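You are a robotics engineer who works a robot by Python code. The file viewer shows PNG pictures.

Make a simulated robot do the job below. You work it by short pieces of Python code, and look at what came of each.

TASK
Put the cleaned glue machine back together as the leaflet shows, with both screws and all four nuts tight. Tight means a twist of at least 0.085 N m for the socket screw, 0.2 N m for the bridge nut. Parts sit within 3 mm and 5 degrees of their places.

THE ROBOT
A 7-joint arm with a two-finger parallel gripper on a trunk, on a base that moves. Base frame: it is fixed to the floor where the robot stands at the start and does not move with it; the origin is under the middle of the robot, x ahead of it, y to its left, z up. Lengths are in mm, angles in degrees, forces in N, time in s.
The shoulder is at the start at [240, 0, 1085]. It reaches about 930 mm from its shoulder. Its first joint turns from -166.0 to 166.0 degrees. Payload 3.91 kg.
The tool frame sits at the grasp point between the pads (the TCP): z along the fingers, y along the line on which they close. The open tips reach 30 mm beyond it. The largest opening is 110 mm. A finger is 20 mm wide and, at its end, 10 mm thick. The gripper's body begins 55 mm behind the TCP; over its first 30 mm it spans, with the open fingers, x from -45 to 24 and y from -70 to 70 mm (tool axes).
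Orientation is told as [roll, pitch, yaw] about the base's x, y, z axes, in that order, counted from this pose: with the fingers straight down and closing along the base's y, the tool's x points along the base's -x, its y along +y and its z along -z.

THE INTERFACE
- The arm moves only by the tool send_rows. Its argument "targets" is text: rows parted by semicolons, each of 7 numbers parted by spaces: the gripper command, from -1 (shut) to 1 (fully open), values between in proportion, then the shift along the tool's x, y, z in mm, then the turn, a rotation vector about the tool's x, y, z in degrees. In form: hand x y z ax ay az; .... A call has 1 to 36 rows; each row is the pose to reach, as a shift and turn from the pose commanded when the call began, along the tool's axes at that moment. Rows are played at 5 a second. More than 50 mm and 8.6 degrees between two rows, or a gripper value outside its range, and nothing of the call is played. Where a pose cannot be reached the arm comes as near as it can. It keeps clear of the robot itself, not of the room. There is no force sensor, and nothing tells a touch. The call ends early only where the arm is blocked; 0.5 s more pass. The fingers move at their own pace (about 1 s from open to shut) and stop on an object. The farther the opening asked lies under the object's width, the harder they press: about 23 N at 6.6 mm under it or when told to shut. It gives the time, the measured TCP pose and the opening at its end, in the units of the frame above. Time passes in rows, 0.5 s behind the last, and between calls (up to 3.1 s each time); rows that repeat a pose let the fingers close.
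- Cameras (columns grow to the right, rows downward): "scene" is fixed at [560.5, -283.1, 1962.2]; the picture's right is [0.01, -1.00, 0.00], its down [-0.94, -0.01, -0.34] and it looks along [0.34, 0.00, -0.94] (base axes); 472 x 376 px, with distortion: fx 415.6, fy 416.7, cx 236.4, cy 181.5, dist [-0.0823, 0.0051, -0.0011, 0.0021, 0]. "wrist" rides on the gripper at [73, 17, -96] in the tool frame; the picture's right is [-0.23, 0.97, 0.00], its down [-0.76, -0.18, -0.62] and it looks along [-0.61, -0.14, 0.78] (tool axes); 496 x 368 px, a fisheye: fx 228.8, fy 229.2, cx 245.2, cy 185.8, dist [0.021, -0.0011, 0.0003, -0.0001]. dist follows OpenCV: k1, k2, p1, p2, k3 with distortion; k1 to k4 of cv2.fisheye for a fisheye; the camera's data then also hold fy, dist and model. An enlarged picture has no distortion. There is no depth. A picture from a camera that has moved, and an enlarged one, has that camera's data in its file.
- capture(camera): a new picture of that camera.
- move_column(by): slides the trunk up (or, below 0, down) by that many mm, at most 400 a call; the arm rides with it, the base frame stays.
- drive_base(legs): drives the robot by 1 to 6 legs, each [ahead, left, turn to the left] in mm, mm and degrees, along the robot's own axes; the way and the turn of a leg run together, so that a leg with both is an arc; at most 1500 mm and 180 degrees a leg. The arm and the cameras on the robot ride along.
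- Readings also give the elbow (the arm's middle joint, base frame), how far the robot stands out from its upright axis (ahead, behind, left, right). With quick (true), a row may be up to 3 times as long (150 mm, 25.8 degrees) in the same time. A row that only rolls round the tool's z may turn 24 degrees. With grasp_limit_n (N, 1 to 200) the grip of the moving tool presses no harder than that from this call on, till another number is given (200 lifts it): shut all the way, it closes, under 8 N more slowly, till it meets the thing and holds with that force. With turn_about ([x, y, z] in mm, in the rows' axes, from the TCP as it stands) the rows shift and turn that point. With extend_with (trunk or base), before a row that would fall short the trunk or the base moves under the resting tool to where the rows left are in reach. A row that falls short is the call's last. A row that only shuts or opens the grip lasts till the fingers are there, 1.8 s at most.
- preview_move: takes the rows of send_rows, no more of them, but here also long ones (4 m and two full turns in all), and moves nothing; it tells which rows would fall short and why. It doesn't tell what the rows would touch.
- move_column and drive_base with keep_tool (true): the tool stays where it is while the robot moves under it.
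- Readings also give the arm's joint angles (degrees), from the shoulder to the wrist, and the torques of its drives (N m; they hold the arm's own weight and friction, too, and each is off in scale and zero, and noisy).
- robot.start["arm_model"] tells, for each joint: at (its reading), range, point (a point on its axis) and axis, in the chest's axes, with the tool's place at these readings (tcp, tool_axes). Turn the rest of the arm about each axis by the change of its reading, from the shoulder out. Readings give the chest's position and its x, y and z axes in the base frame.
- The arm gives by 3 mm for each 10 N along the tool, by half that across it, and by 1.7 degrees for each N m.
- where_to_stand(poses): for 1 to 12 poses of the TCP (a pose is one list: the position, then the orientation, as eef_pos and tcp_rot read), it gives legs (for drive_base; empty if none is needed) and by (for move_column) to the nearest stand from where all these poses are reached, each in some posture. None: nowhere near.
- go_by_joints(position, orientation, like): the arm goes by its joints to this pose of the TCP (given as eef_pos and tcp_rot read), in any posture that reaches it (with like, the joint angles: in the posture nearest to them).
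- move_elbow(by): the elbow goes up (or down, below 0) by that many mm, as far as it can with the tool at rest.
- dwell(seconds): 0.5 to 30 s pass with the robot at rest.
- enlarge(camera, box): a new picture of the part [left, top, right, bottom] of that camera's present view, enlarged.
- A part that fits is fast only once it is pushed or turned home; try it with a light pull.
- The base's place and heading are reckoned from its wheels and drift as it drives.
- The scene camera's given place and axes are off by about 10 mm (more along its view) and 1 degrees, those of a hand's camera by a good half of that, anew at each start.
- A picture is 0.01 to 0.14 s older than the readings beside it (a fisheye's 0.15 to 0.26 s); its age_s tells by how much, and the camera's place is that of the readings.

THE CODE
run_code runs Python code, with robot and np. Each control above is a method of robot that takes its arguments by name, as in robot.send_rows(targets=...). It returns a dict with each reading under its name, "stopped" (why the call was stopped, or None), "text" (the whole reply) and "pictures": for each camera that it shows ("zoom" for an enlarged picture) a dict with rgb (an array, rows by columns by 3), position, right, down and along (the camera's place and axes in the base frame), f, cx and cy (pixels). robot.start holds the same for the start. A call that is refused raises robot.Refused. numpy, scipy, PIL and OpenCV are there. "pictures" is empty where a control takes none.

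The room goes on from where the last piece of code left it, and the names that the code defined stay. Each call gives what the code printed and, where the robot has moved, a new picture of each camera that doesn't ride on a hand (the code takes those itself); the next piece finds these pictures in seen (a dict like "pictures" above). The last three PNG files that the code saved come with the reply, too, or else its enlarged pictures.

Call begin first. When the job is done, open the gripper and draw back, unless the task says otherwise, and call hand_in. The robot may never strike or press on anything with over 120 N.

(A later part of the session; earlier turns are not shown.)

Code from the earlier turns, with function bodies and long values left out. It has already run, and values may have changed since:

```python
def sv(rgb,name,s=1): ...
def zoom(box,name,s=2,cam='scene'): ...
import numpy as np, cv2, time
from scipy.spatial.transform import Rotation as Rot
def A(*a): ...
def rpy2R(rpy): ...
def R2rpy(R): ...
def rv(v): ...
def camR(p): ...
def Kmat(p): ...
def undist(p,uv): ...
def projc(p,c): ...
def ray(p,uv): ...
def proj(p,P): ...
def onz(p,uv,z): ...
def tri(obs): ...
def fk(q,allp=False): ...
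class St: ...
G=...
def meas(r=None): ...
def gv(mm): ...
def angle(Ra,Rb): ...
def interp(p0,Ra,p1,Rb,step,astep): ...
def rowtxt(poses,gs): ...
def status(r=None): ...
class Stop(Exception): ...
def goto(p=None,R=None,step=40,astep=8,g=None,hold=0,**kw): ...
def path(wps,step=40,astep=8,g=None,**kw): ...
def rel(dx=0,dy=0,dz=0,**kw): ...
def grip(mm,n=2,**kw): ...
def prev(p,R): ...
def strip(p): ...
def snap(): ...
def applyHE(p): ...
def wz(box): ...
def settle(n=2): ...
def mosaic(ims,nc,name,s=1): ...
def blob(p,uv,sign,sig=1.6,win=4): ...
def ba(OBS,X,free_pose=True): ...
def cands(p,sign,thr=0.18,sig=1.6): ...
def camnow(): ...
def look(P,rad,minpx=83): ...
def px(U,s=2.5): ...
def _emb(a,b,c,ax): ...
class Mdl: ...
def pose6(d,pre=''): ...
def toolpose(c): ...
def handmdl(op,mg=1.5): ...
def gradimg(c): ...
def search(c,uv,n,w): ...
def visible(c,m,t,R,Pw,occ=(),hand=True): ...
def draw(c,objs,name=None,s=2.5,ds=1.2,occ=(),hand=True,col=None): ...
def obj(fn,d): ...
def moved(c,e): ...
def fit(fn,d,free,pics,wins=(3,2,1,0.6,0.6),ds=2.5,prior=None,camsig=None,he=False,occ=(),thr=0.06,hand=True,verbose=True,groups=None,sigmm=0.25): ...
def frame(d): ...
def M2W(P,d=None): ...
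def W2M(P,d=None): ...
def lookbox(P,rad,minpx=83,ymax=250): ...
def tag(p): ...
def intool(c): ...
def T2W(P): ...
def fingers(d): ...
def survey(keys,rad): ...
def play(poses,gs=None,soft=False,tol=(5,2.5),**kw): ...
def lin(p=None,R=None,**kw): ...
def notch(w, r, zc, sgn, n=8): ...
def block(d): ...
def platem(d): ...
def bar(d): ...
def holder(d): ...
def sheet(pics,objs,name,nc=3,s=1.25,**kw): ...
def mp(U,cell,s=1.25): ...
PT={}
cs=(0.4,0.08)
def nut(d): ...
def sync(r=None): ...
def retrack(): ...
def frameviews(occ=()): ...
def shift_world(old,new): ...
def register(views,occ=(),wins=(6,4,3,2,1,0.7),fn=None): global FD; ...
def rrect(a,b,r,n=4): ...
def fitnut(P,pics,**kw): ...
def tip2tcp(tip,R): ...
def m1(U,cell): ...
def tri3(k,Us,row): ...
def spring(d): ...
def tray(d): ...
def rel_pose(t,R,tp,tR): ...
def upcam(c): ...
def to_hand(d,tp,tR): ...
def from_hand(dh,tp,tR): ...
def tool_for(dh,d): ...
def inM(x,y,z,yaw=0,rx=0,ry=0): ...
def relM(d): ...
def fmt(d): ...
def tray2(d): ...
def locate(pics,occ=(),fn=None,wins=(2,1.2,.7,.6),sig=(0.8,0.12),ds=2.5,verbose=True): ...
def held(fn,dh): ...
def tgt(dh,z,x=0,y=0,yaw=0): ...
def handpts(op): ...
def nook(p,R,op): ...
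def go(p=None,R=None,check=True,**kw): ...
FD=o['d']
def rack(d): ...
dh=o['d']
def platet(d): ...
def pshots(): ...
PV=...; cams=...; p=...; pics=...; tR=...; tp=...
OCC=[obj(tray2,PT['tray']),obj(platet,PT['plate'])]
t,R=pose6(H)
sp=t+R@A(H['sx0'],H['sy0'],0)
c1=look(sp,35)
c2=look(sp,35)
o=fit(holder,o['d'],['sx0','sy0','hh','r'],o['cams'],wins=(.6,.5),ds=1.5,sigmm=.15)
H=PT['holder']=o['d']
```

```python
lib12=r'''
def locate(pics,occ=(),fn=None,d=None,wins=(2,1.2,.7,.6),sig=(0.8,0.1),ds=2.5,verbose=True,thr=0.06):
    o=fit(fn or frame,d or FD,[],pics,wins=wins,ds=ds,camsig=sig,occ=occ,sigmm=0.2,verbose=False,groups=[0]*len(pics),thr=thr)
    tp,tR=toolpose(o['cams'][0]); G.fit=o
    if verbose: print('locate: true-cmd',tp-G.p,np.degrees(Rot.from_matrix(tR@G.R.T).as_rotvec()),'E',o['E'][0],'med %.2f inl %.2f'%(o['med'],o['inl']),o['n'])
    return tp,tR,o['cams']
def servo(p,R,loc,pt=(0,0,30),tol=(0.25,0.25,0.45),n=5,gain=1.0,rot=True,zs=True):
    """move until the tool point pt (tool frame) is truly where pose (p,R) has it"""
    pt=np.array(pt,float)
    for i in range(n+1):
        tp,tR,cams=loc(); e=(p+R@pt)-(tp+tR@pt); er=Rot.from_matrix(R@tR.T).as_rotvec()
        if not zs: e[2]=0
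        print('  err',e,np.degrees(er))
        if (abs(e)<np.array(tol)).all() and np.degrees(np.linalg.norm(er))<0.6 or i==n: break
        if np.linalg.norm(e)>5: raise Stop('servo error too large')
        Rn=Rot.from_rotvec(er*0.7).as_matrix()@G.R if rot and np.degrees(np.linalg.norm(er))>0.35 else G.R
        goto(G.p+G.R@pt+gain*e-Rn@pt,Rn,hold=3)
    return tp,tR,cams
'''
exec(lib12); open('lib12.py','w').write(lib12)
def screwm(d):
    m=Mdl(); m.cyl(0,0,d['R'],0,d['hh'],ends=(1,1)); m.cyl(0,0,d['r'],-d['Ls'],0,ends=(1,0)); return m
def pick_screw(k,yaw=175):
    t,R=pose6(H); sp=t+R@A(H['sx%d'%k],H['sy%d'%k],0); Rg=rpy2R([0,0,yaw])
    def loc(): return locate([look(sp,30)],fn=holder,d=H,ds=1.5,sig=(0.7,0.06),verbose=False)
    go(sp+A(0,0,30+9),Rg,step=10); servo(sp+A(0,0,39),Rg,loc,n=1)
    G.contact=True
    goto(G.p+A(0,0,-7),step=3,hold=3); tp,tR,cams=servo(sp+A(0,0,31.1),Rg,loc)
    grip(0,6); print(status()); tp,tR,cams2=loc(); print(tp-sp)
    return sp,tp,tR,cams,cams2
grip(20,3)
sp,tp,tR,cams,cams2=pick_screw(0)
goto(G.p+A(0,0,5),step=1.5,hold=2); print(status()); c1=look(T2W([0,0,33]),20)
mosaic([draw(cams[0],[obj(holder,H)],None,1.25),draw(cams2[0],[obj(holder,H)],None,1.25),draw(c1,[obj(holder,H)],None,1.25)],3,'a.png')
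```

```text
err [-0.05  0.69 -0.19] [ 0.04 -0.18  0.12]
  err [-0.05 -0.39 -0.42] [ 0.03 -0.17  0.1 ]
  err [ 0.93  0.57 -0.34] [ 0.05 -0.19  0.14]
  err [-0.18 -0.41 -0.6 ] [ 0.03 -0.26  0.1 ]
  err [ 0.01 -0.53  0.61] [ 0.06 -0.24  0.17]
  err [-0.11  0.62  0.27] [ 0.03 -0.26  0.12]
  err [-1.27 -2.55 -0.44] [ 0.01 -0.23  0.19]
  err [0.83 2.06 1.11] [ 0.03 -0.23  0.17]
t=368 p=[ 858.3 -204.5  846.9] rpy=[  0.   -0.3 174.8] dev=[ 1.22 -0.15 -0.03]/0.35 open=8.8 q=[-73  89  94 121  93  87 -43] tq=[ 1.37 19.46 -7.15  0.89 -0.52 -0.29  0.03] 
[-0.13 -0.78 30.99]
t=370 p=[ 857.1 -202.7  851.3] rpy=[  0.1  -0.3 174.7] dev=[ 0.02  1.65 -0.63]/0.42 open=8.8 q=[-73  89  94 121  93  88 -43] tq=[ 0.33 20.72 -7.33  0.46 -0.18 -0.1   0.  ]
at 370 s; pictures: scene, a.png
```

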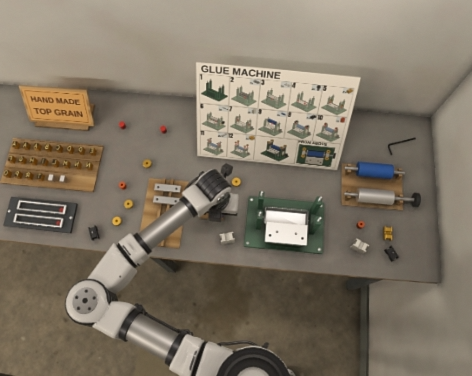

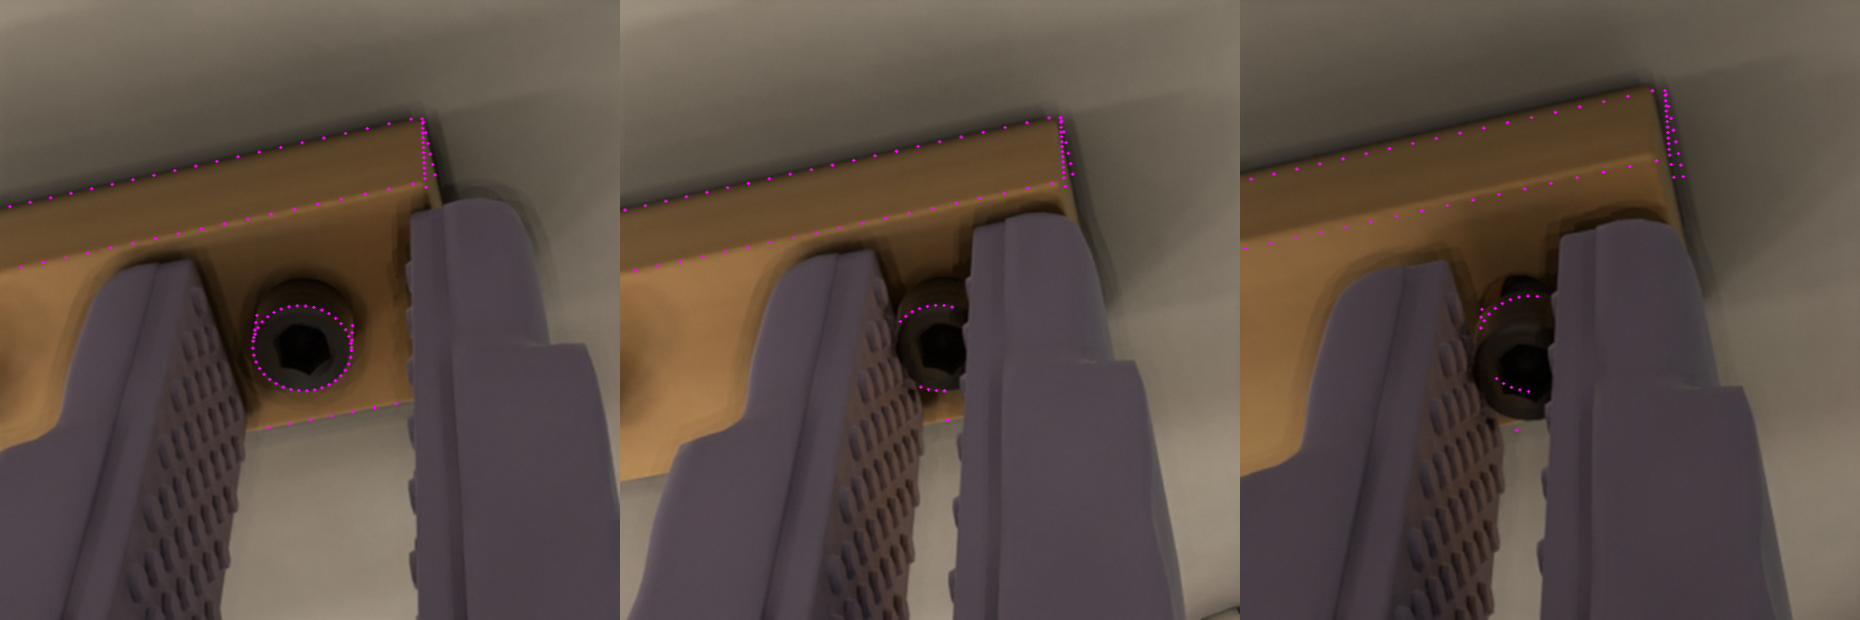

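```python
goto(G.p+A(0.4,1.7,0),hold=2); goto(G.p+A(0,0,15),step=2.5,hold=2); G.contact=False; print(status())
go(G.p+A(0,0,60),step=20)
c=look(T2W([0,0,33]),18); 
go(G.p+A(-60,150,60),175); c2=look(T2W([0,0,33]),18)
dh=dict(x=0,y=0,z=-31,rx=0,ry=0,yaw=0,R=4.9,hh=5.9,r=2.9,Ls=10)
mosaic([draw(upcam(c),[obj(screwm,dh)],None,1.9,hand=False),draw(upcam(c2),[],None,1.9)],2,'a.png'); print(status())
```

```text
t=372 p=[ 857.6 -203.3  867.3] rpy=[  0.1  -0.3 174.8] dev=[ 0.12 -0.65  0.37]/0.36 open=8.8 q=[-73  90  92 121  91  89 -43] tq=[-0.11 20.59 -7.33 -0.14 -0.01 -0.05  0.1 ] 
t=376 p=[798.6 -52.8 990. ] rpy=[  0.1  -0.3 174.8] dev=[ 1.01 -0.12  2.88]/0.36 open=8.8 q=[-94  99  78 117  76  97 -20] tq=[ 0.15 20.92 -7.63 -1.08 -0.02 -0.02  0.05]
at 376 s; pictures: scene, a.png
```

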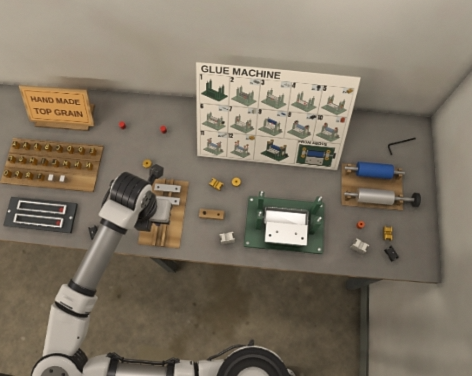

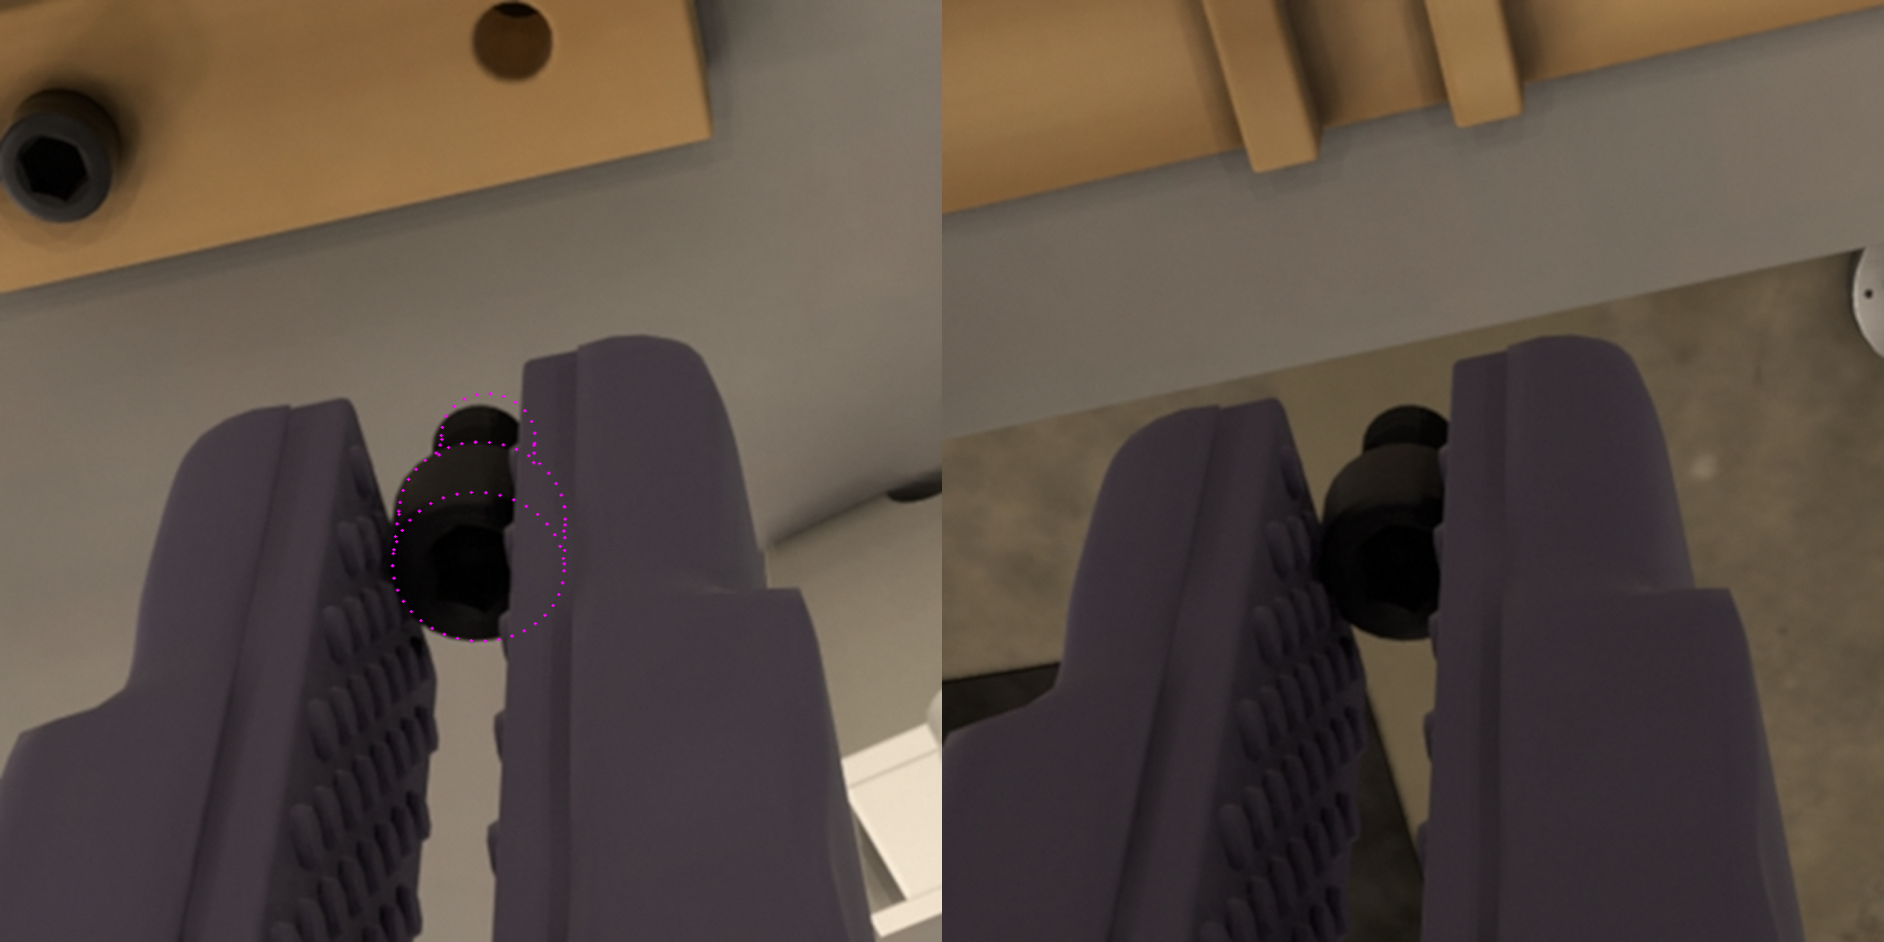

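```python
o=fit(screwm,dh,['x','y'],[upcam(c)],wins=(1,.6,.5),ds=.7,sigmm=.15,thr=0.03)
dS=dict(dh); dS.update(x=o['d']['x'],y=o['d']['y'])
pm=relM(PT['plate']); print(pm)
def mach(d):
    m=frame(d); Rp=rv([0,0,pm[5]]); f=lambda x,y: Rp@A(x,y,0)+A(pm[0],pm[1],62.1)
    C=[f(-82,-55),f(-27,-55),f(-27,55),f(-82,55)]
    for i in range(4): m.line(C[i],C[(i+1)%4])
    m.prism([c_[:2] for c_ in C],'z',58,62.05,edges=False)
    for s in (1,-1): m.circ(*f(-64,s*43),3.5)
    m.box(-24,24,-60,60,0,30,edges=False)
    return m
def scr_pose(s,z,yaw,dx=0,dy=0): return tool_for(dS,dict(inM(-64+dx,s*43+dy,z),yaw=yaw))
go([790,-250,1030],200); p,R=scr_pose(1,150,240); go(p,R); print(status())
p,R=scr_pose(1,82,240); go(p,R,step=15); print(status())
def sshots(s): return [look(M2W([-64,s*43,65]),22),lookbox(M2W([[-82,-55,62],[-27,-55,62],[-82,55,62],[-27,55,62],[-27,-75,120]]),10)]
pics=sshots(1); tp,tR,cams=locate(pics,fn=mach,occ=[held(screwm,dS)]); print(relM(from_hand(dS,tp,tR)))
sheet(cams,[obj(mach,FD),obj(screwm,from_hand(dS,tp,tR))],'a.png',nc=2,s=1.9)
```

```text
x=-0.05(0.08) y=-0.28(0.10) | med 0.07 inl 0.90 n [41]
[ 0.27 -0.61 63.1  -0.02 -0.92 -0.31]
t=380 p=[ 787.3 -344.5  990.8] rpy=[  -0.2    0.  -119.9] dev=[ 0.25 -0.21  0.22]/0.22 open=8.8 q=[ -62  109   77  132   67   87 -132] tq=[ 0.2  16.93 -6.64 -1.8  -0.01 -0.01  0.12] 
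t=381 p=[ 786.3 -344.5  922.1] rpy=[  -0.2    0.  -120. ] dev=[-0.7  -0.21 -0.45]/0.19 open=8.8 q=[ -60  105   87  135   77   82 -134] tq=[-0.3  18.09 -6.38 -1.25 -0.04  0.    0.05] 
locate: true-cmd [-0.51 -1.03 -0.2 ] [ 0.    0.27 -0.01] E [-0.39 -0.68  0.18 -0.    0.14 -0.07] med 0.19 inl 0.70 [78, 293]
[ -64.6    41.92   81.79   -0.24   -0.13 -115.06]
at 381 s; pictures: scene, a.png
```

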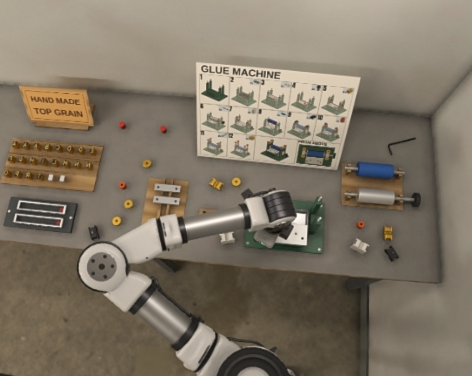

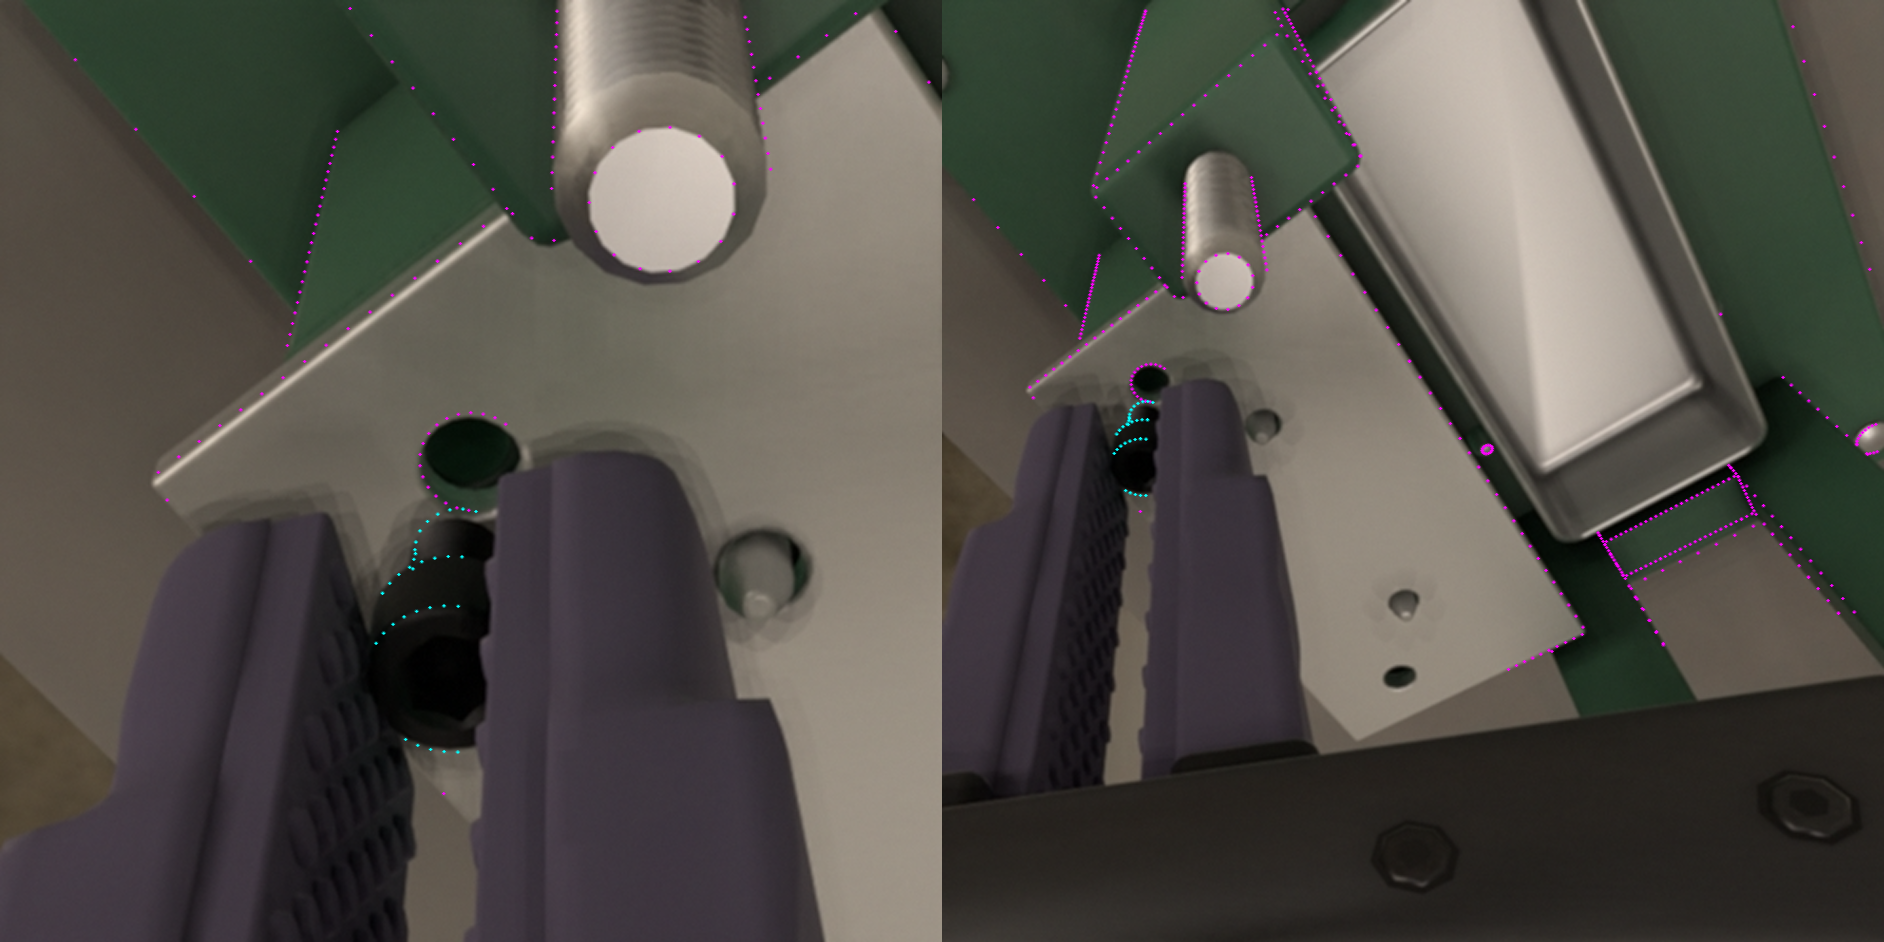

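```python
G.contact=True
def sloc(s,verbose=False):
    return lambda: locate(sshots(s),fn=mach,occ=[held(screwm,dS)],verbose=verbose)
p,R=scr_pose(1,74,240,dx=0.15); goto(p+A(0.55,0.8,0),R,step=3,hold=3)
tp,tR,cams=servo(p,R,sloc(1),pt=(0,0,40),n=4,gain=0.8,tol=(.3,.3,.6)); print(relM(from_hand(dS,tp,tR)))
im0=draw(cams[0],[obj(mach,FD)],None,1.25)
zc=relM(from_hand(dS,tp,tR))[2]
goto(G.p+A(0,0,-(zc-69.5)),step=1,hold=3); print(status())
tp,tR,cams=sloc(1,True)(); print(relM(from_hand(dS,tp,tR))); im1=draw(cams[0],[obj(mach,FD)],None,1.25)
goto(G.p+A(0,0,-3),step=1,hold=3); print(status())
tp,tR,cams=sloc(1,True)(); print(relM(from_hand(dS,tp,tR))); im2=draw(cams[0],[obj(screwm,from_hand(dS,tp,tR))],None,1.25)
mosaic([im0,im1,im2],3,'a.png')
```

```text
err [-0.4   0.75  0.09] [-0.01 -0.25 -0.01]
  err [-0.39 -0.83  1.37] [-0.   -0.24  0.01]
  err [ 0.64  0.1  -0.84] [-0.04 -0.28  0.01]
  err [ 0.55 -0.44 -0.32] [-0.01 -0.27 -0.  ]
  err [-0.54 -0.42 -0.18] [-0.03 -0.23 -0.  ]
[ -63.32   43.47   74.18   -0.21   -0.09 -115.04]
t=388 p=[ 787.9 -344.8  909.9] rpy=[  -0.2    0.  -120. ] dev=[-0.16 -0.96 -0.22]/0.20 open=8.8 q=[ -59  104   89  135   79   80 -135] tq=[ 0.23 17.8  -6.43 -1.14  0.04  0.06  0.09] 
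locate: true-cmd [ 0.25 -1.05 -0.49] [0.01 0.24 0.01] E [ 0.35 -0.54 -1.07 -0.09  0.06  0.04] med 0.15 inl 0.68 [51, 283]
[ -62.8    42.5    69.07   -0.21   -0.11 -115.03]
t=389 p=[ 788.6 -344.   908.1] rpy=[  -0.2    0.  -120. ] dev=[ 0.54 -0.16  0.98]/0.20 open=8.8 q=[ -59  104   90  135   79   80 -135] tq=[-0.1  17.26 -5.68 -0.94 -0.01 -0.01  0.06] 
locate: true-cmd [ 0.19 -0.98  0.52] [0.02 0.19 0.03] E [-0.68 -0.19 -0.09 -0.07  0.05 -0.01] med 0.13 inl 0.69 [47, 275]
[ -62.85   42.57   67.08   -0.17   -0.08 -115.02]
at 389 s; pictures: scene, a.png
```

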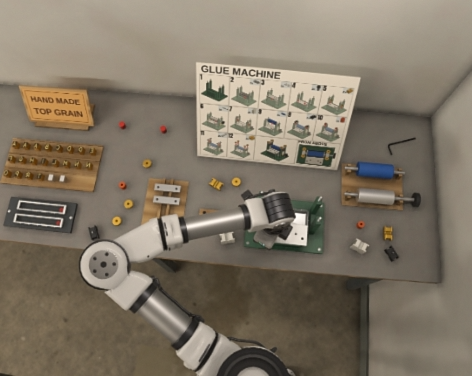

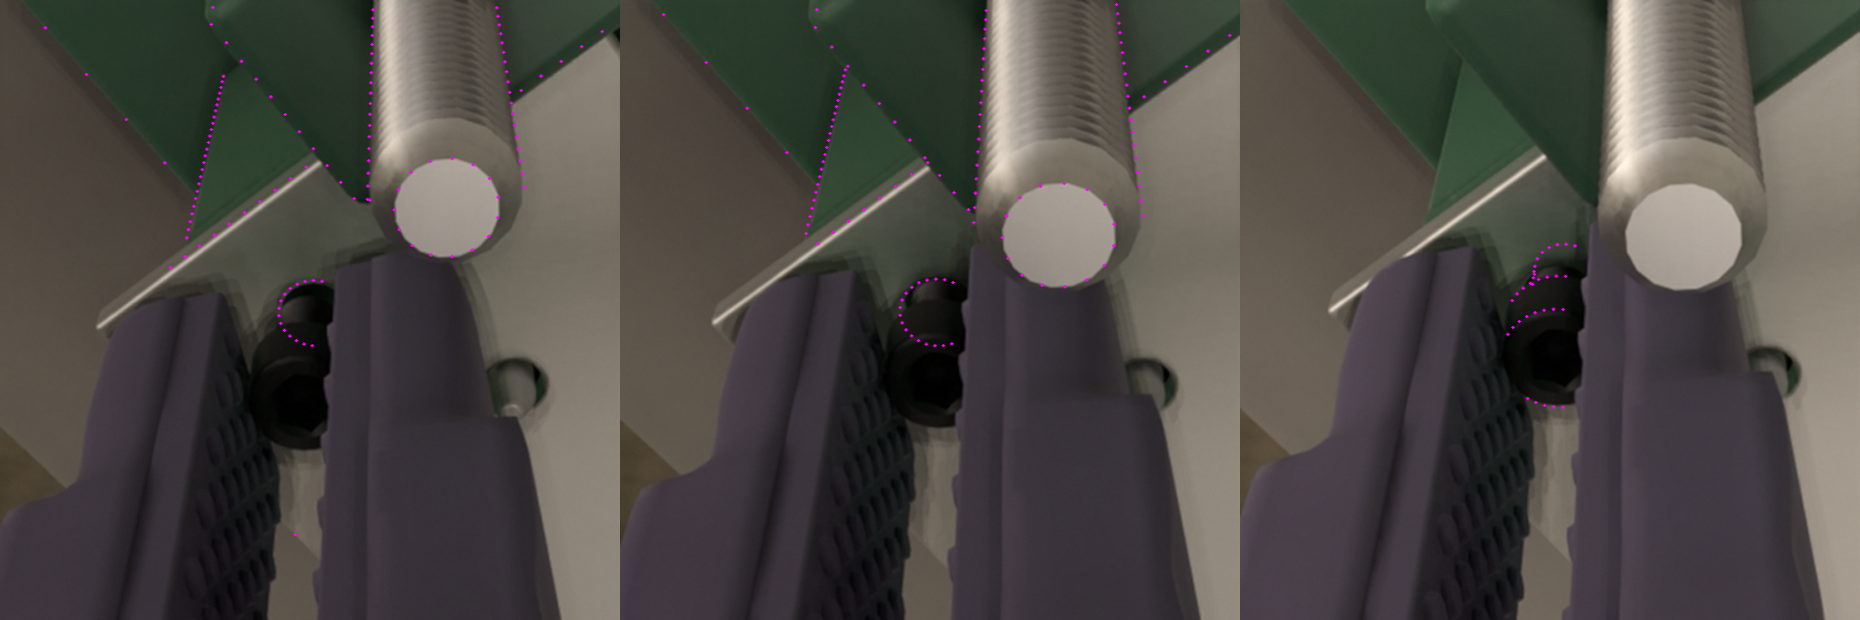

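```python
def Mv(dx=0,dy=0,dz=0): return pose6(FD)[1]@A(dx,dy,dz)
def sstate(s):
    tp,tR,cams=sloc(s)(); e=relM(from_hand(dS,tp,tR)); print('true',e,'true-cmd',(tp-G.p),'tq',np.array(G.r['joint torques']),'op',G.r['opening']); return tp,tR,cams,e
goto(G.p+Mv(-0.9,0.3,0),hold=3); tp,tR,cams,e=sstate(1)
goto(G.p+Mv(0,0,-1),hold=3); tp,tR,cams,e=sstate(1)
o=fit(screwm,dS,['x','y','z'],[upcam(cams[0])],wins=(1,.6,.5),ds=.7,sigmm=.15,thr=0.03,prior={'z':.3},hand=False)
im=np.clip((cams[0]['rgb']/255.)**0.6*255,0,255).astype(np.uint8); cc=dict(cams[0],rgb=im)
draw(cc,[obj(mach,FD),obj(screwm,from_hand(dS,tp,tR))],'a.png',2.2)
```

```text
true [ -62.91   42.88   67.07   -0.07   -0.21 -115.03] true-cmd [ 1.02 -0.96  0.52] tq [-0.52 17.46 -4.77 -1.08  0.07  0.21  0.06] op 8.8
true [ -62.91   43.06   66.96   -0.06   -0.16 -115.03] true-cmd [ 1.02 -0.79  1.4 ] tq [-0.39 17.69 -4.99 -0.61  0.07  0.15  0.08] op 8.8
x=-0.02(0.17) y=-0.19(0.09) z=-31.05(0.29) | med 0.11 inl 0.71 n [107]
at 391 s; pictures: scene, a.png
```

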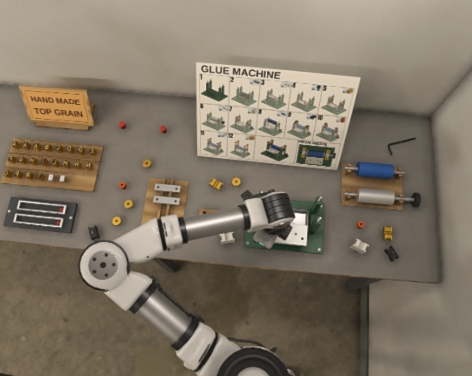

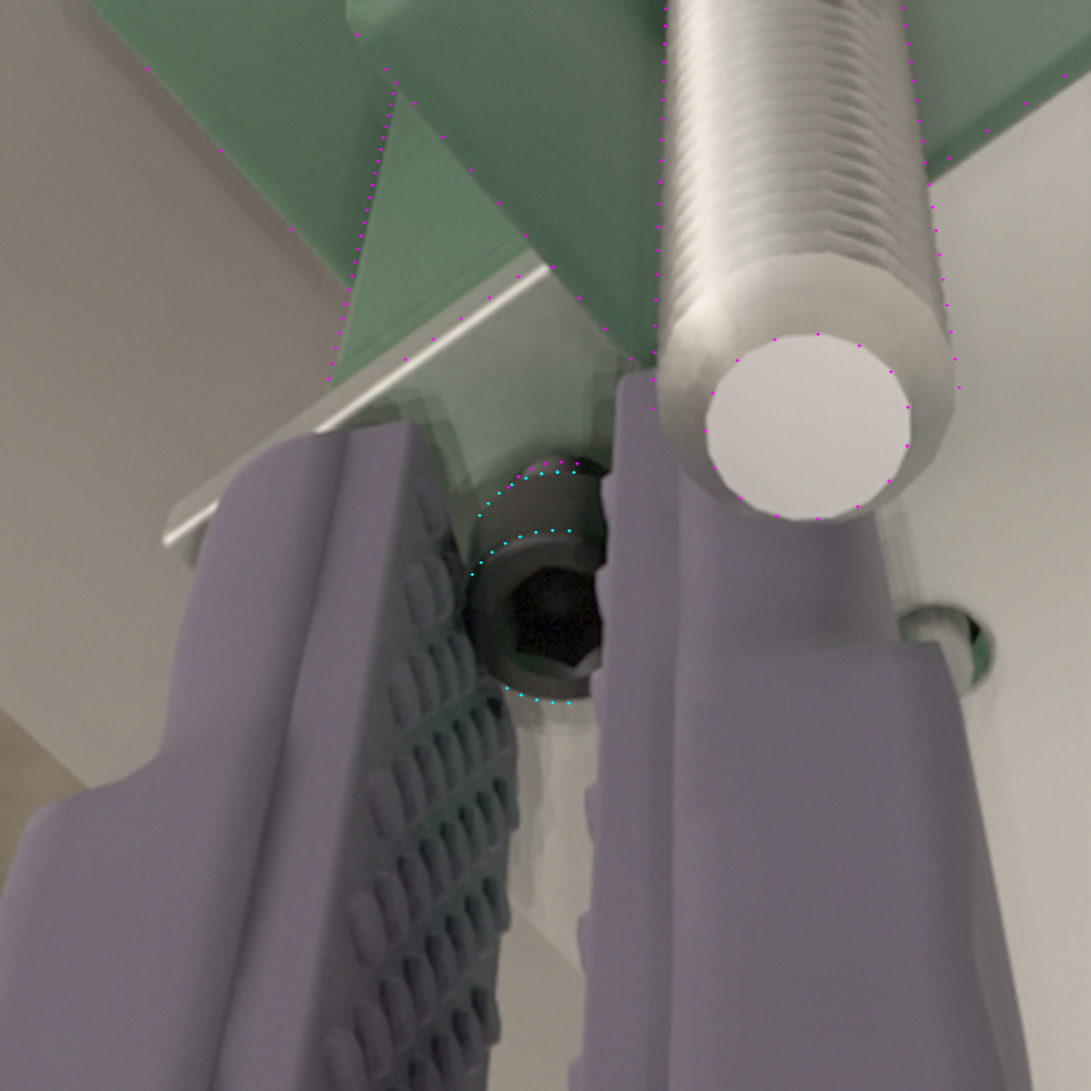

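```python
lib13=r'''
def yawnow():
    q7=G.r['joint angles'][6]; y=R2rpy(G.R)[2]; ref=105-q7
    return y+360*np.round((ref-y)/360)
def twist(deg,dz=0,step=8,hold=2,g=None,**kw):
    """turn about the vertical through the TCP (deg>0 is anticlockwise from above)"""
    n=int(np.ceil(abs(deg)/step)); ps=[(G.p+A(0,0,dz*i/n),rv([0,0,deg*i/n])@G.R) for i in range(1,n+1)]; ps+=[ps[-1]]*hold
    return play(ps,[G.g if g is None else g]*len(ps),**kw)
def spin(deg,hold=1):
    """fast free roll about the tool's z (deg>0 is anticlockwise from above)"""
    n=int(np.ceil(abs(deg)/20)); ps=[(G.p,G.R@rv([0,0,-deg*i/n])) for i in range(1,n+1)]; ps+=[ps[-1]]*hold
    return play(ps,tol=(9,6))
def tq7(n=6):
    v=[robot.dwell(seconds=0.5)['joint torques'][6] for i in range(n)]; return np.mean(v),np.std(v)
'''
exec(lib13); open('lib13.py','w').write(lib13)
goto(G.p+Mv(0.6,0.1,0),hold=2)
ims=[]
for k in range(3):
    twist(-96,dz=-0.27); print(status(),yawnow()); tp,tR,cams,e=sstate(1)
    im=np.clip((cams[0]['rgb']/255.)**0.6*255,0,255).astype(np.uint8); ims.append(draw(dict(cams[0],rgb=im),[obj(mach,FD),obj(screwm,from_hand(dS,tp,tR))],None,1.25))
mosaic(ims,3,'a.png')
```

```text
t=395 p=[ 788.1 -343.1  906.5] rpy=[ -0.2   0.4 144.4] dev=[0.31 0.31 0.65]/0.60 open=8.8 q=[-60  98  87 135  82  86 -40] tq=[ 0.46 16.8  -5.73 -0.52  0.13 -0.11  0.16]  143.99999999999997
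true [-63.01  44.18  67.18  -0.3    0.36 149.57] true-cmd [-0.34  0.18  1.9 ] tq [ 0.46 16.8  -5.73 -0.52  0.13 -0.11  0.16] op 8.8
t=398 p=[ 785.6 -344.5  905.8] rpy=[ 0.1  0.3 47.9] dev=[-2.19 -1.09  0.22]/0.33 open=8.8 q=[-59  93  86 135  85  91  56] tq=[-0.53 18.18 -7.52 -1.48  1.24 -0.31  0.14]  47.999999999999986
true [-64.21  42.93  66.26   0.12   0.37  52.85] true-cmd [-1.18 -0.41  1.24] tq [-0.53 18.18 -7.52 -1.48  1.24 -0.31  0.14] op 8.8
t=400 p=[ 785.6 -344.9  905.5] rpy=[ -0.1  -0.1 -48.2] dev=[-2.19 -1.49  0.19]/0.25 open=8.8 q=[-59  90  84 135  86  94 152] tq=[-1.43 18.41 -6.41 -1.21  0.63  0.18  0.11]  -48.00000000000004
true [-63.39  42.4   64.03   0.04  -0.23 -43.26] true-cmd [-0.28 -1.11 -0.71] tq [-1.43 18.41 -6.41 -1.21  0.63  0.18  0.11] op 8.8
at 401 s; pictures: scene, a.png
```

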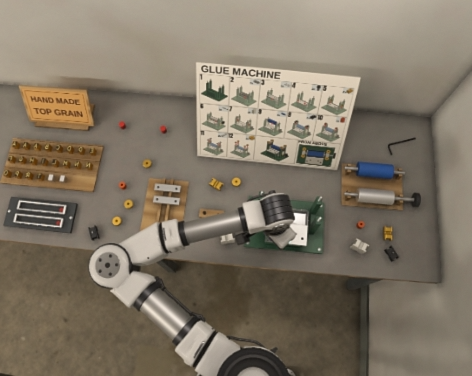

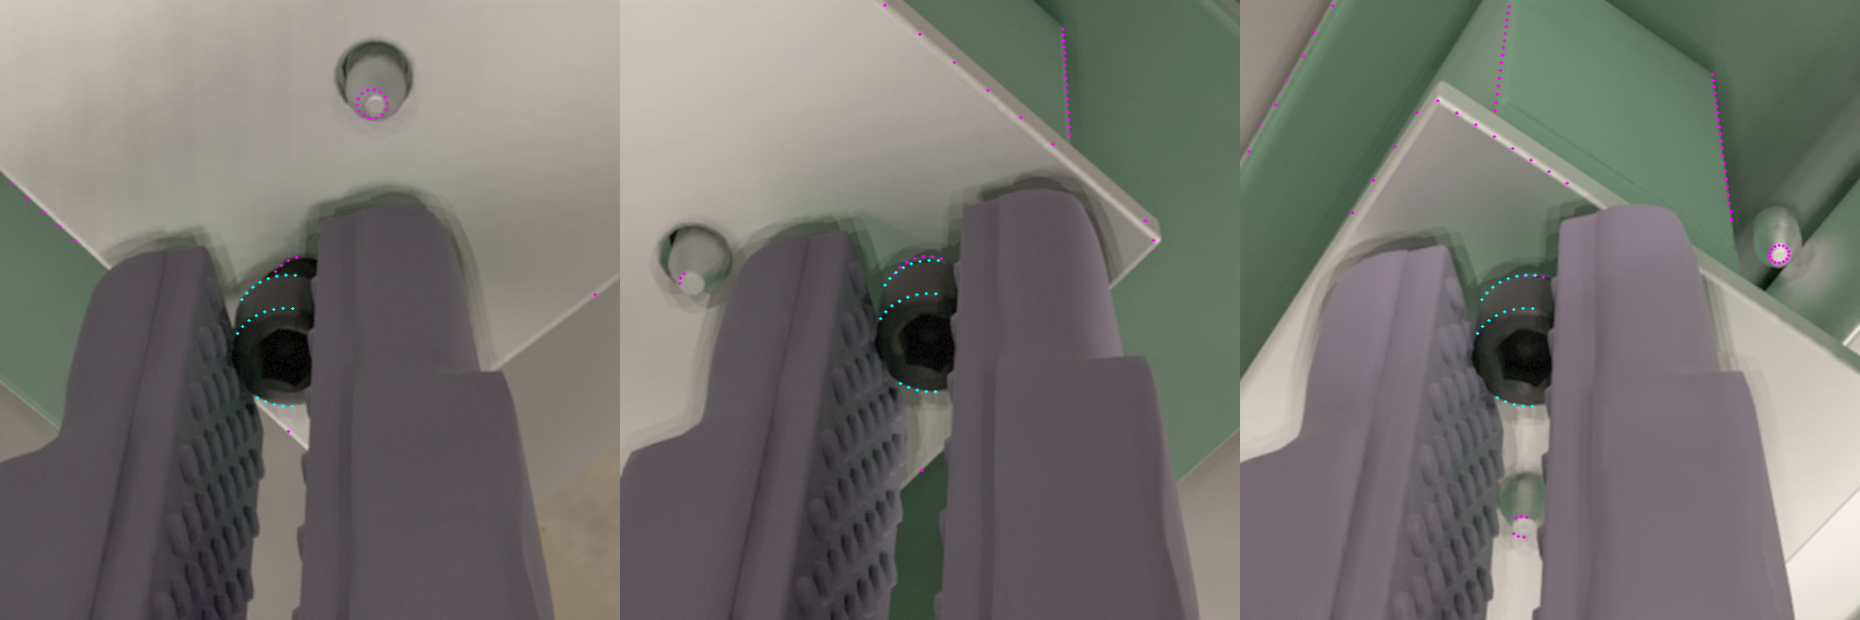

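```python
goto(G.p+Mv(-0.9,-0.7,0),hold=3); tp,tR,cams,e0=sstate(1); a=cams[0]['rgb']
goto(G.p+Mv(0,0,2.5),step=1,hold=4); tp,tR,cams,e1=sstate(1); b=cams[0]['rgb']; print(status())
goto(G.p+Mv(0,0,-2.5),step=1,hold=3); tp,tR,cams,e2=sstate(1); print(status())
gam=lambda im:np.clip((im/255.)**0.6*255,0,255).astype(np.uint8)
mosaic([gam(a),gam(b),gam(cams[0]['rgb'])],3,'a.png',1.25)
```

```text
true [-63.48  42.34  63.88  -0.09  -0.01 -43.31] true-cmd [ 0.72 -0.58 -0.87] tq [-0.5  19.36 -6.95 -0.96  0.76 -0.06  0.07] op 8.8
true [-63.39  42.33  64.38   0.    -0.09 -43.2 ] true-cmd [ 0.74 -0.6  -2.87] tq [ 0.31 20.51 -8.12 -0.61  0.19  0.03 -0.02] op 8.8
t=403 p=[ 785.6 -345.   905.5] rpy=[  0.   -0.1 -48.1] dev=[-1.24 -0.97 -2.31]/0.14 open=8.8 q=[-59  90  84 135  86  94 151] tq=[ 0.31 20.51 -8.12 -0.61  0.19  0.03 -0.02] 
true [-63.43  42.3   64.28  -0.03  -0.02 -43.22] true-cmd [ 0.73 -0.65 -0.47] tq [-0.23 18.81 -6.69 -0.92  0.85 -0.18  0.09] op 8.8
t=404 p=[ 785.6 -345.   905.5] rpy=[  0.    0.  -48.1] dev=[-1.24 -0.97  0.19]/0.10 open=8.8 q=[-59  90  84 135  86  94 151] tq=[-0.23 18.81 -6.69 -0.92  0.85 -0.18  0.09]
at 404 s; pictures: scene, a.png
```

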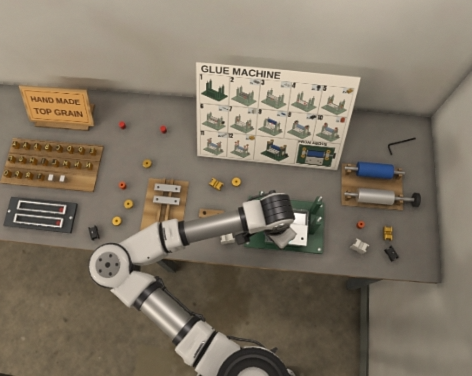

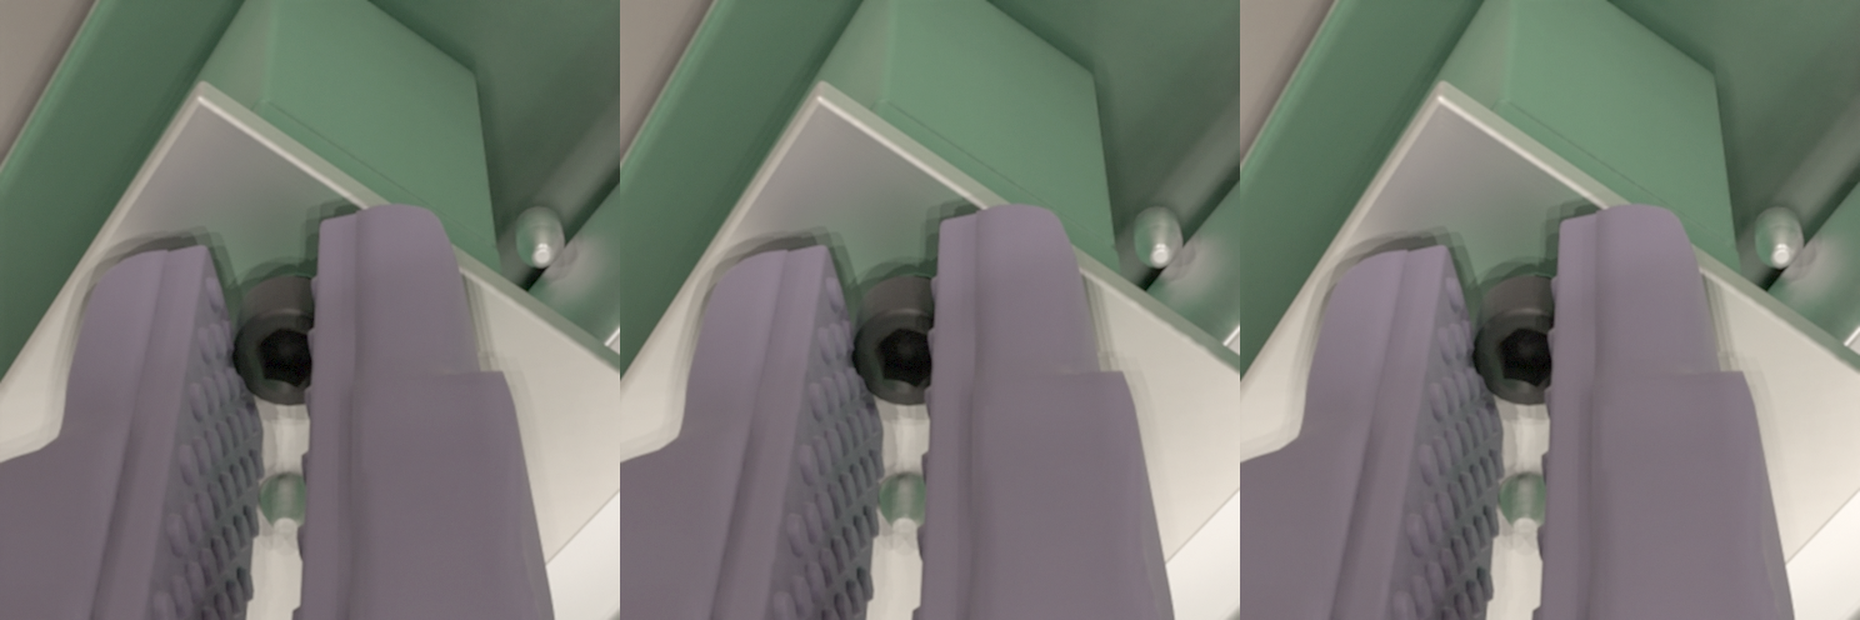

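```python
def regrip(axis,ztip,yaw0,op,lift=8):
    grip(op,4); G.contact=False
    goto(G.p+A(0,0,lift),step=4,hold=0); spin(yaw0-yawnow(),hold=2); retrack()
    p=A(axis[0],axis[1],ztip+30); Rz=rpy2R([0,0,yaw0])
    goto(p+A(0,0,lift),Rz,hold=2); retrack(); G.contact=True
    goto(p,Rz,step=3,hold=3)
def headfit(s,cams,z0):
    d=dict(dS); d.update(inM(-64,s*43,z0)); d['Ls']=0.1
    o=fit(screwm,d,['z'],cams[:1],wins=(1.5,1,.6),ds=.7,sigmm=.15,thr=0.03,verbose=False); return o['d']
ax=M2W([-64,43,0])
regrip(ax,FD['z']+65.3,260,15); print(status())
tp,tR,cams=locate(sshots(1),fn=mach); print(W2M(tp+tR@A(0,0,30))); hd=headfit(1,cams,65); print('head',relM(hd))
im0=draw(dict(cams[0],rgb=gam(cams[0]['rgb'])),[obj(screwm,hd)],None,1.25)
grip(0,5); print(status())
ims=[im0]
for k in range(2):
    twist(-158,dz=-0.5); print(status(),yawnow()); tp,tR,cams,e=sstate(1); ims.append(draw(dict(cams[0],rgb=gam(cams[0]['rgb'])),[],None,1.25))
mosaic(ims,3,'a.png')
```

```text
t=413 p=[ 786.3 -344.4  905.3] rpy=[   0.    -0.1 -100.2] dev=[-0.52 -0.3   0.43]/0.22 open=15.3 q=[ -59  109   92  135   78   75 -154] tq=[-0.25 18.05 -6.2  -1.29  0.01 -0.02  0.05] 
locate: true-cmd [ 0.24 -0.4  -0.14] [-0.04  0.01 -0.17] E [ 0.74 -0.23 -0.58  0.    0.02  0.04] med 0.10 inl 0.82 [68, 136]
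[-63.73  42.6   65.16]
head [-64.    43.    65.64   0.     0.     0.  ]
t=415 p=[ 786.  -344.3  905.3] rpy=[   0.    -0.1 -100.2] dev=[-0.82 -0.2   0.43]/0.22 open=8.5 q=[ -59  109   92  135   78   75 -154] tq=[ 0.1  17.83 -6.33 -1.75  0.22 -0.08  0.05] 
t=420 p=[ 786.  -344.1  904.8] rpy=[ -0.1   0.1 101.8] dev=[-0.82  0.    0.43]/0.24 open=8.5 q=[-60  99  88 135  82  85   2] tq=[-0.11 17.56 -6.55 -0.69  0.01 -0.04  0.12]  101.99999999999999
true [-63.99  43.15  63.9   -0.12   0.11 107.14] true-cmd [-0.33  0.18  0.1 ] tq [-0.11 17.56 -6.55 -0.69  0.01 -0.04  0.12] op 8.5
t=424 p=[ 785.8 -344.2  903.2] rpy=[ -0.1   0.  -56.2] dev=[-1.02 -0.1  -0.67]/0.22 open=8.5 q=[-59  92  85 135  85  92 160] tq=[-0.29 18.42 -6.58 -0.7   0.1   0.02  0.03]  -55.99999999999999
true [-63.68  42.51  62.27  -0.09  -0.08 -51.14] true-cmd [ 0.55 -0.34 -1.03] tq [-0.29 18.42 -6.58 -0.7   0.1   0.02  0.03] op 8.5
at 424 s; pictures: scene, a.png
```

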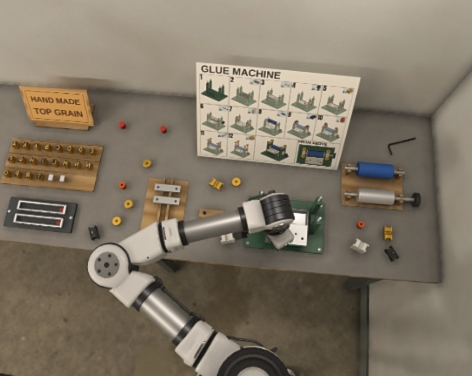

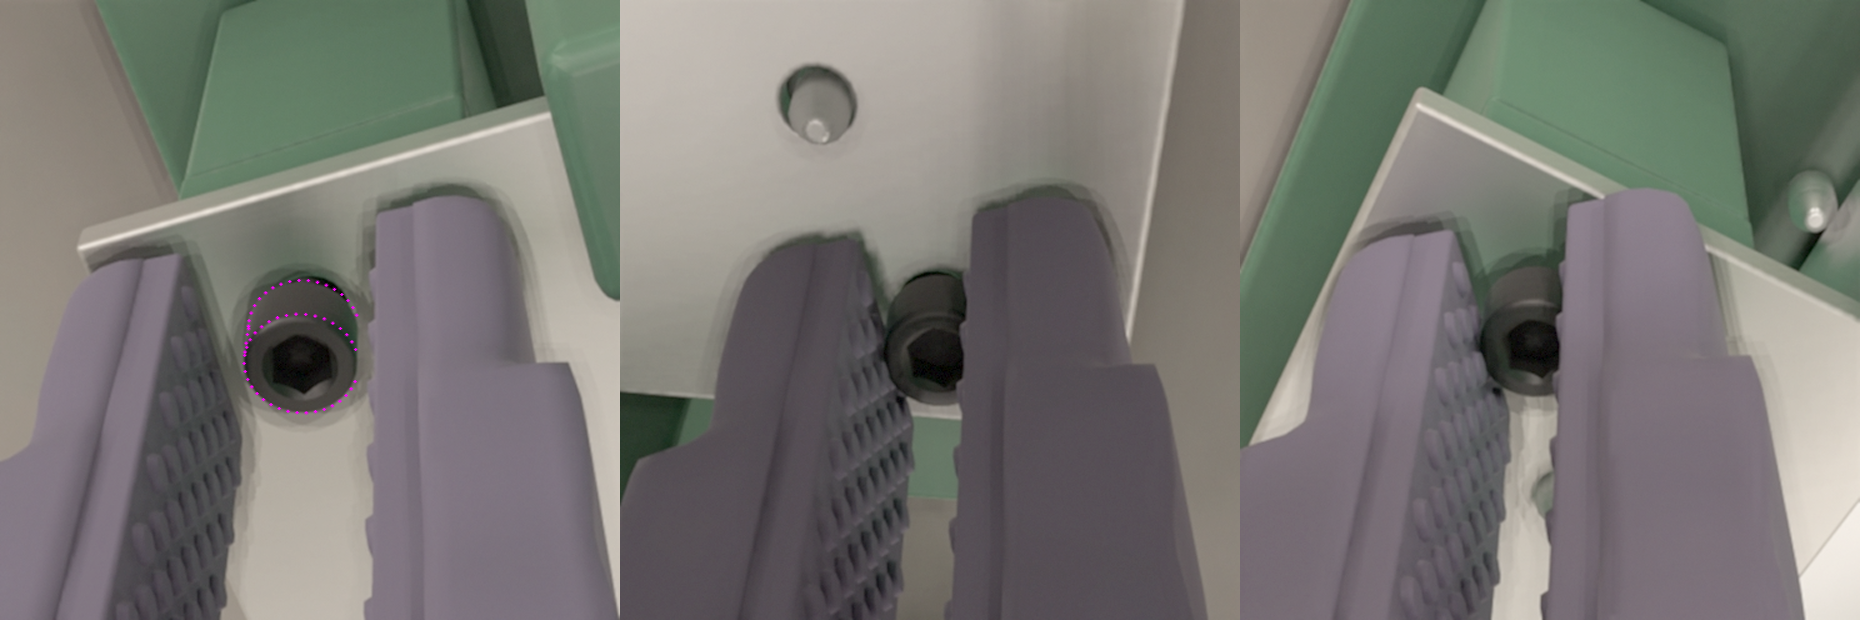

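```python
regrip(ax,FD['z']+64.6,260,15); print(status())
tp,tR,cams=locate(sshots(1),fn=mach); print(W2M(tp+tR@A(0,0,30))); hd=headfit(1,cams,64.5); print('head',relM(hd))
draw(dict(cams[0],rgb=gam(cams[0]['rgb'])),[obj(screwm,hd)],'a.png',1.6)
print(tq7(6))
```

```text
t=433 p=[ 786.8 -343.4  904.5] rpy=[  -0.1    0.  -100.1] dev=[-0.02  0.7   0.33]/0.14 open=14.7 q=[ -59  108   93  135   80   75 -154] tq=[ 0.14 17.38 -6.14 -0.99  0.05  0.02  0.06] 
locate: true-cmd [0.56 0.13 0.61] [ 0.01  0.06 -0.05] E [-0.33 -0.12  0.36  0.03 -0.01  0.  ] med 0.11 inl 0.83 [67, 134]
[-63.49  43.18  65.21]
head [-64.    43.    64.89   0.     0.     0.  ]
(np.float64(0.07500000000000001), np.float64(0.007637626158259731))
at 436 s; pictures: scene, a.png
```

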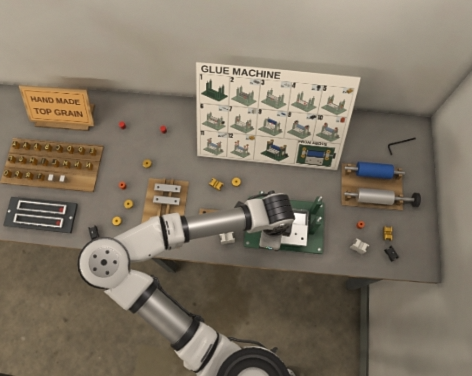

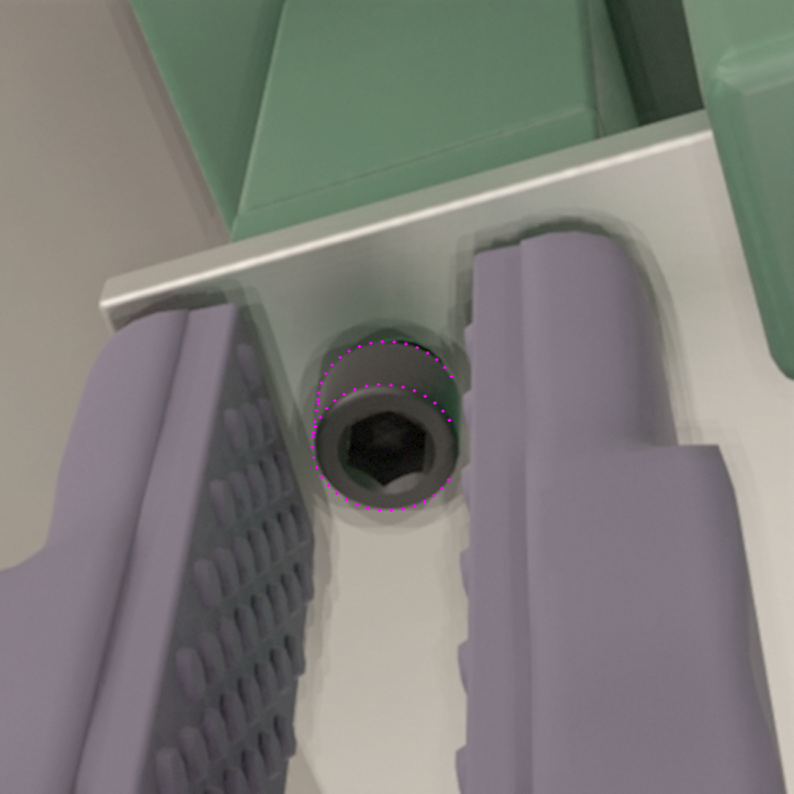

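```python
def stroke(total=316,parts=4,pitch=1.0,thr=0.2):
    out=[]
    for k in range(parts):
        twist(-total/parts,dz=-pitch*total/parts/360,hold=1); out.append(G.r['joint torques'][6])
        if abs(out[-1]-0.07)>thr: break
    print('tq7',out,'dev',meas()[0]-G.p,'op',G.r['opening'],'yaw',round(yawnow()),'tq',np.array(G.r['joint torques'])); return out
grip(0,5); stroke()
for i in range(2):
    regrip(ax,FD['z']+64.2,260,15)
    tp,tR,cams=locate(sshots(1),fn=mach,verbose=False); hd=headfit(1,cams,64-i*.9); print('tip',W2M(tp+tR@A(0,0,30)),'head',relM(hd)[2])
    grip(0,5); out=stroke()
    if abs(out[-1]-.07)>.12: break
draw(dict(cams[0],rgb=gam(cams[0]['rgb'])),[obj(screwm,hd)],'a.png',1.6)
```

```text
tq7 [-0.01, 0.12, 0.06, 0.08] dev [ 0.68  0.5  -1.19] op 8.5 yaw -56 tq [ 0.02 18.07 -6.72 -0.57  0.06  0.06  0.08]
tip [-63.17  42.86  64.22] head 63.940854052574196
tq7 [0.1, 0.1, 0.06, 0.09] dev [-0.32  0.4   0.11] op 8.4 yaw -56 tq [-0.32 18.26 -7.02 -1.31  0.72  0.    0.09]
tip [-62.88  42.57  63.45] head 63.13644065595906
tq7 [0.0, 0.08, 0.06, 0.07] dev [-0.72  0.3  -0.59] op 8.5 yaw -56 tq [-1.23 19.17 -7.3  -0.83  0.36  0.46  0.07]
at 486 s; pictures: scene, a.png
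```

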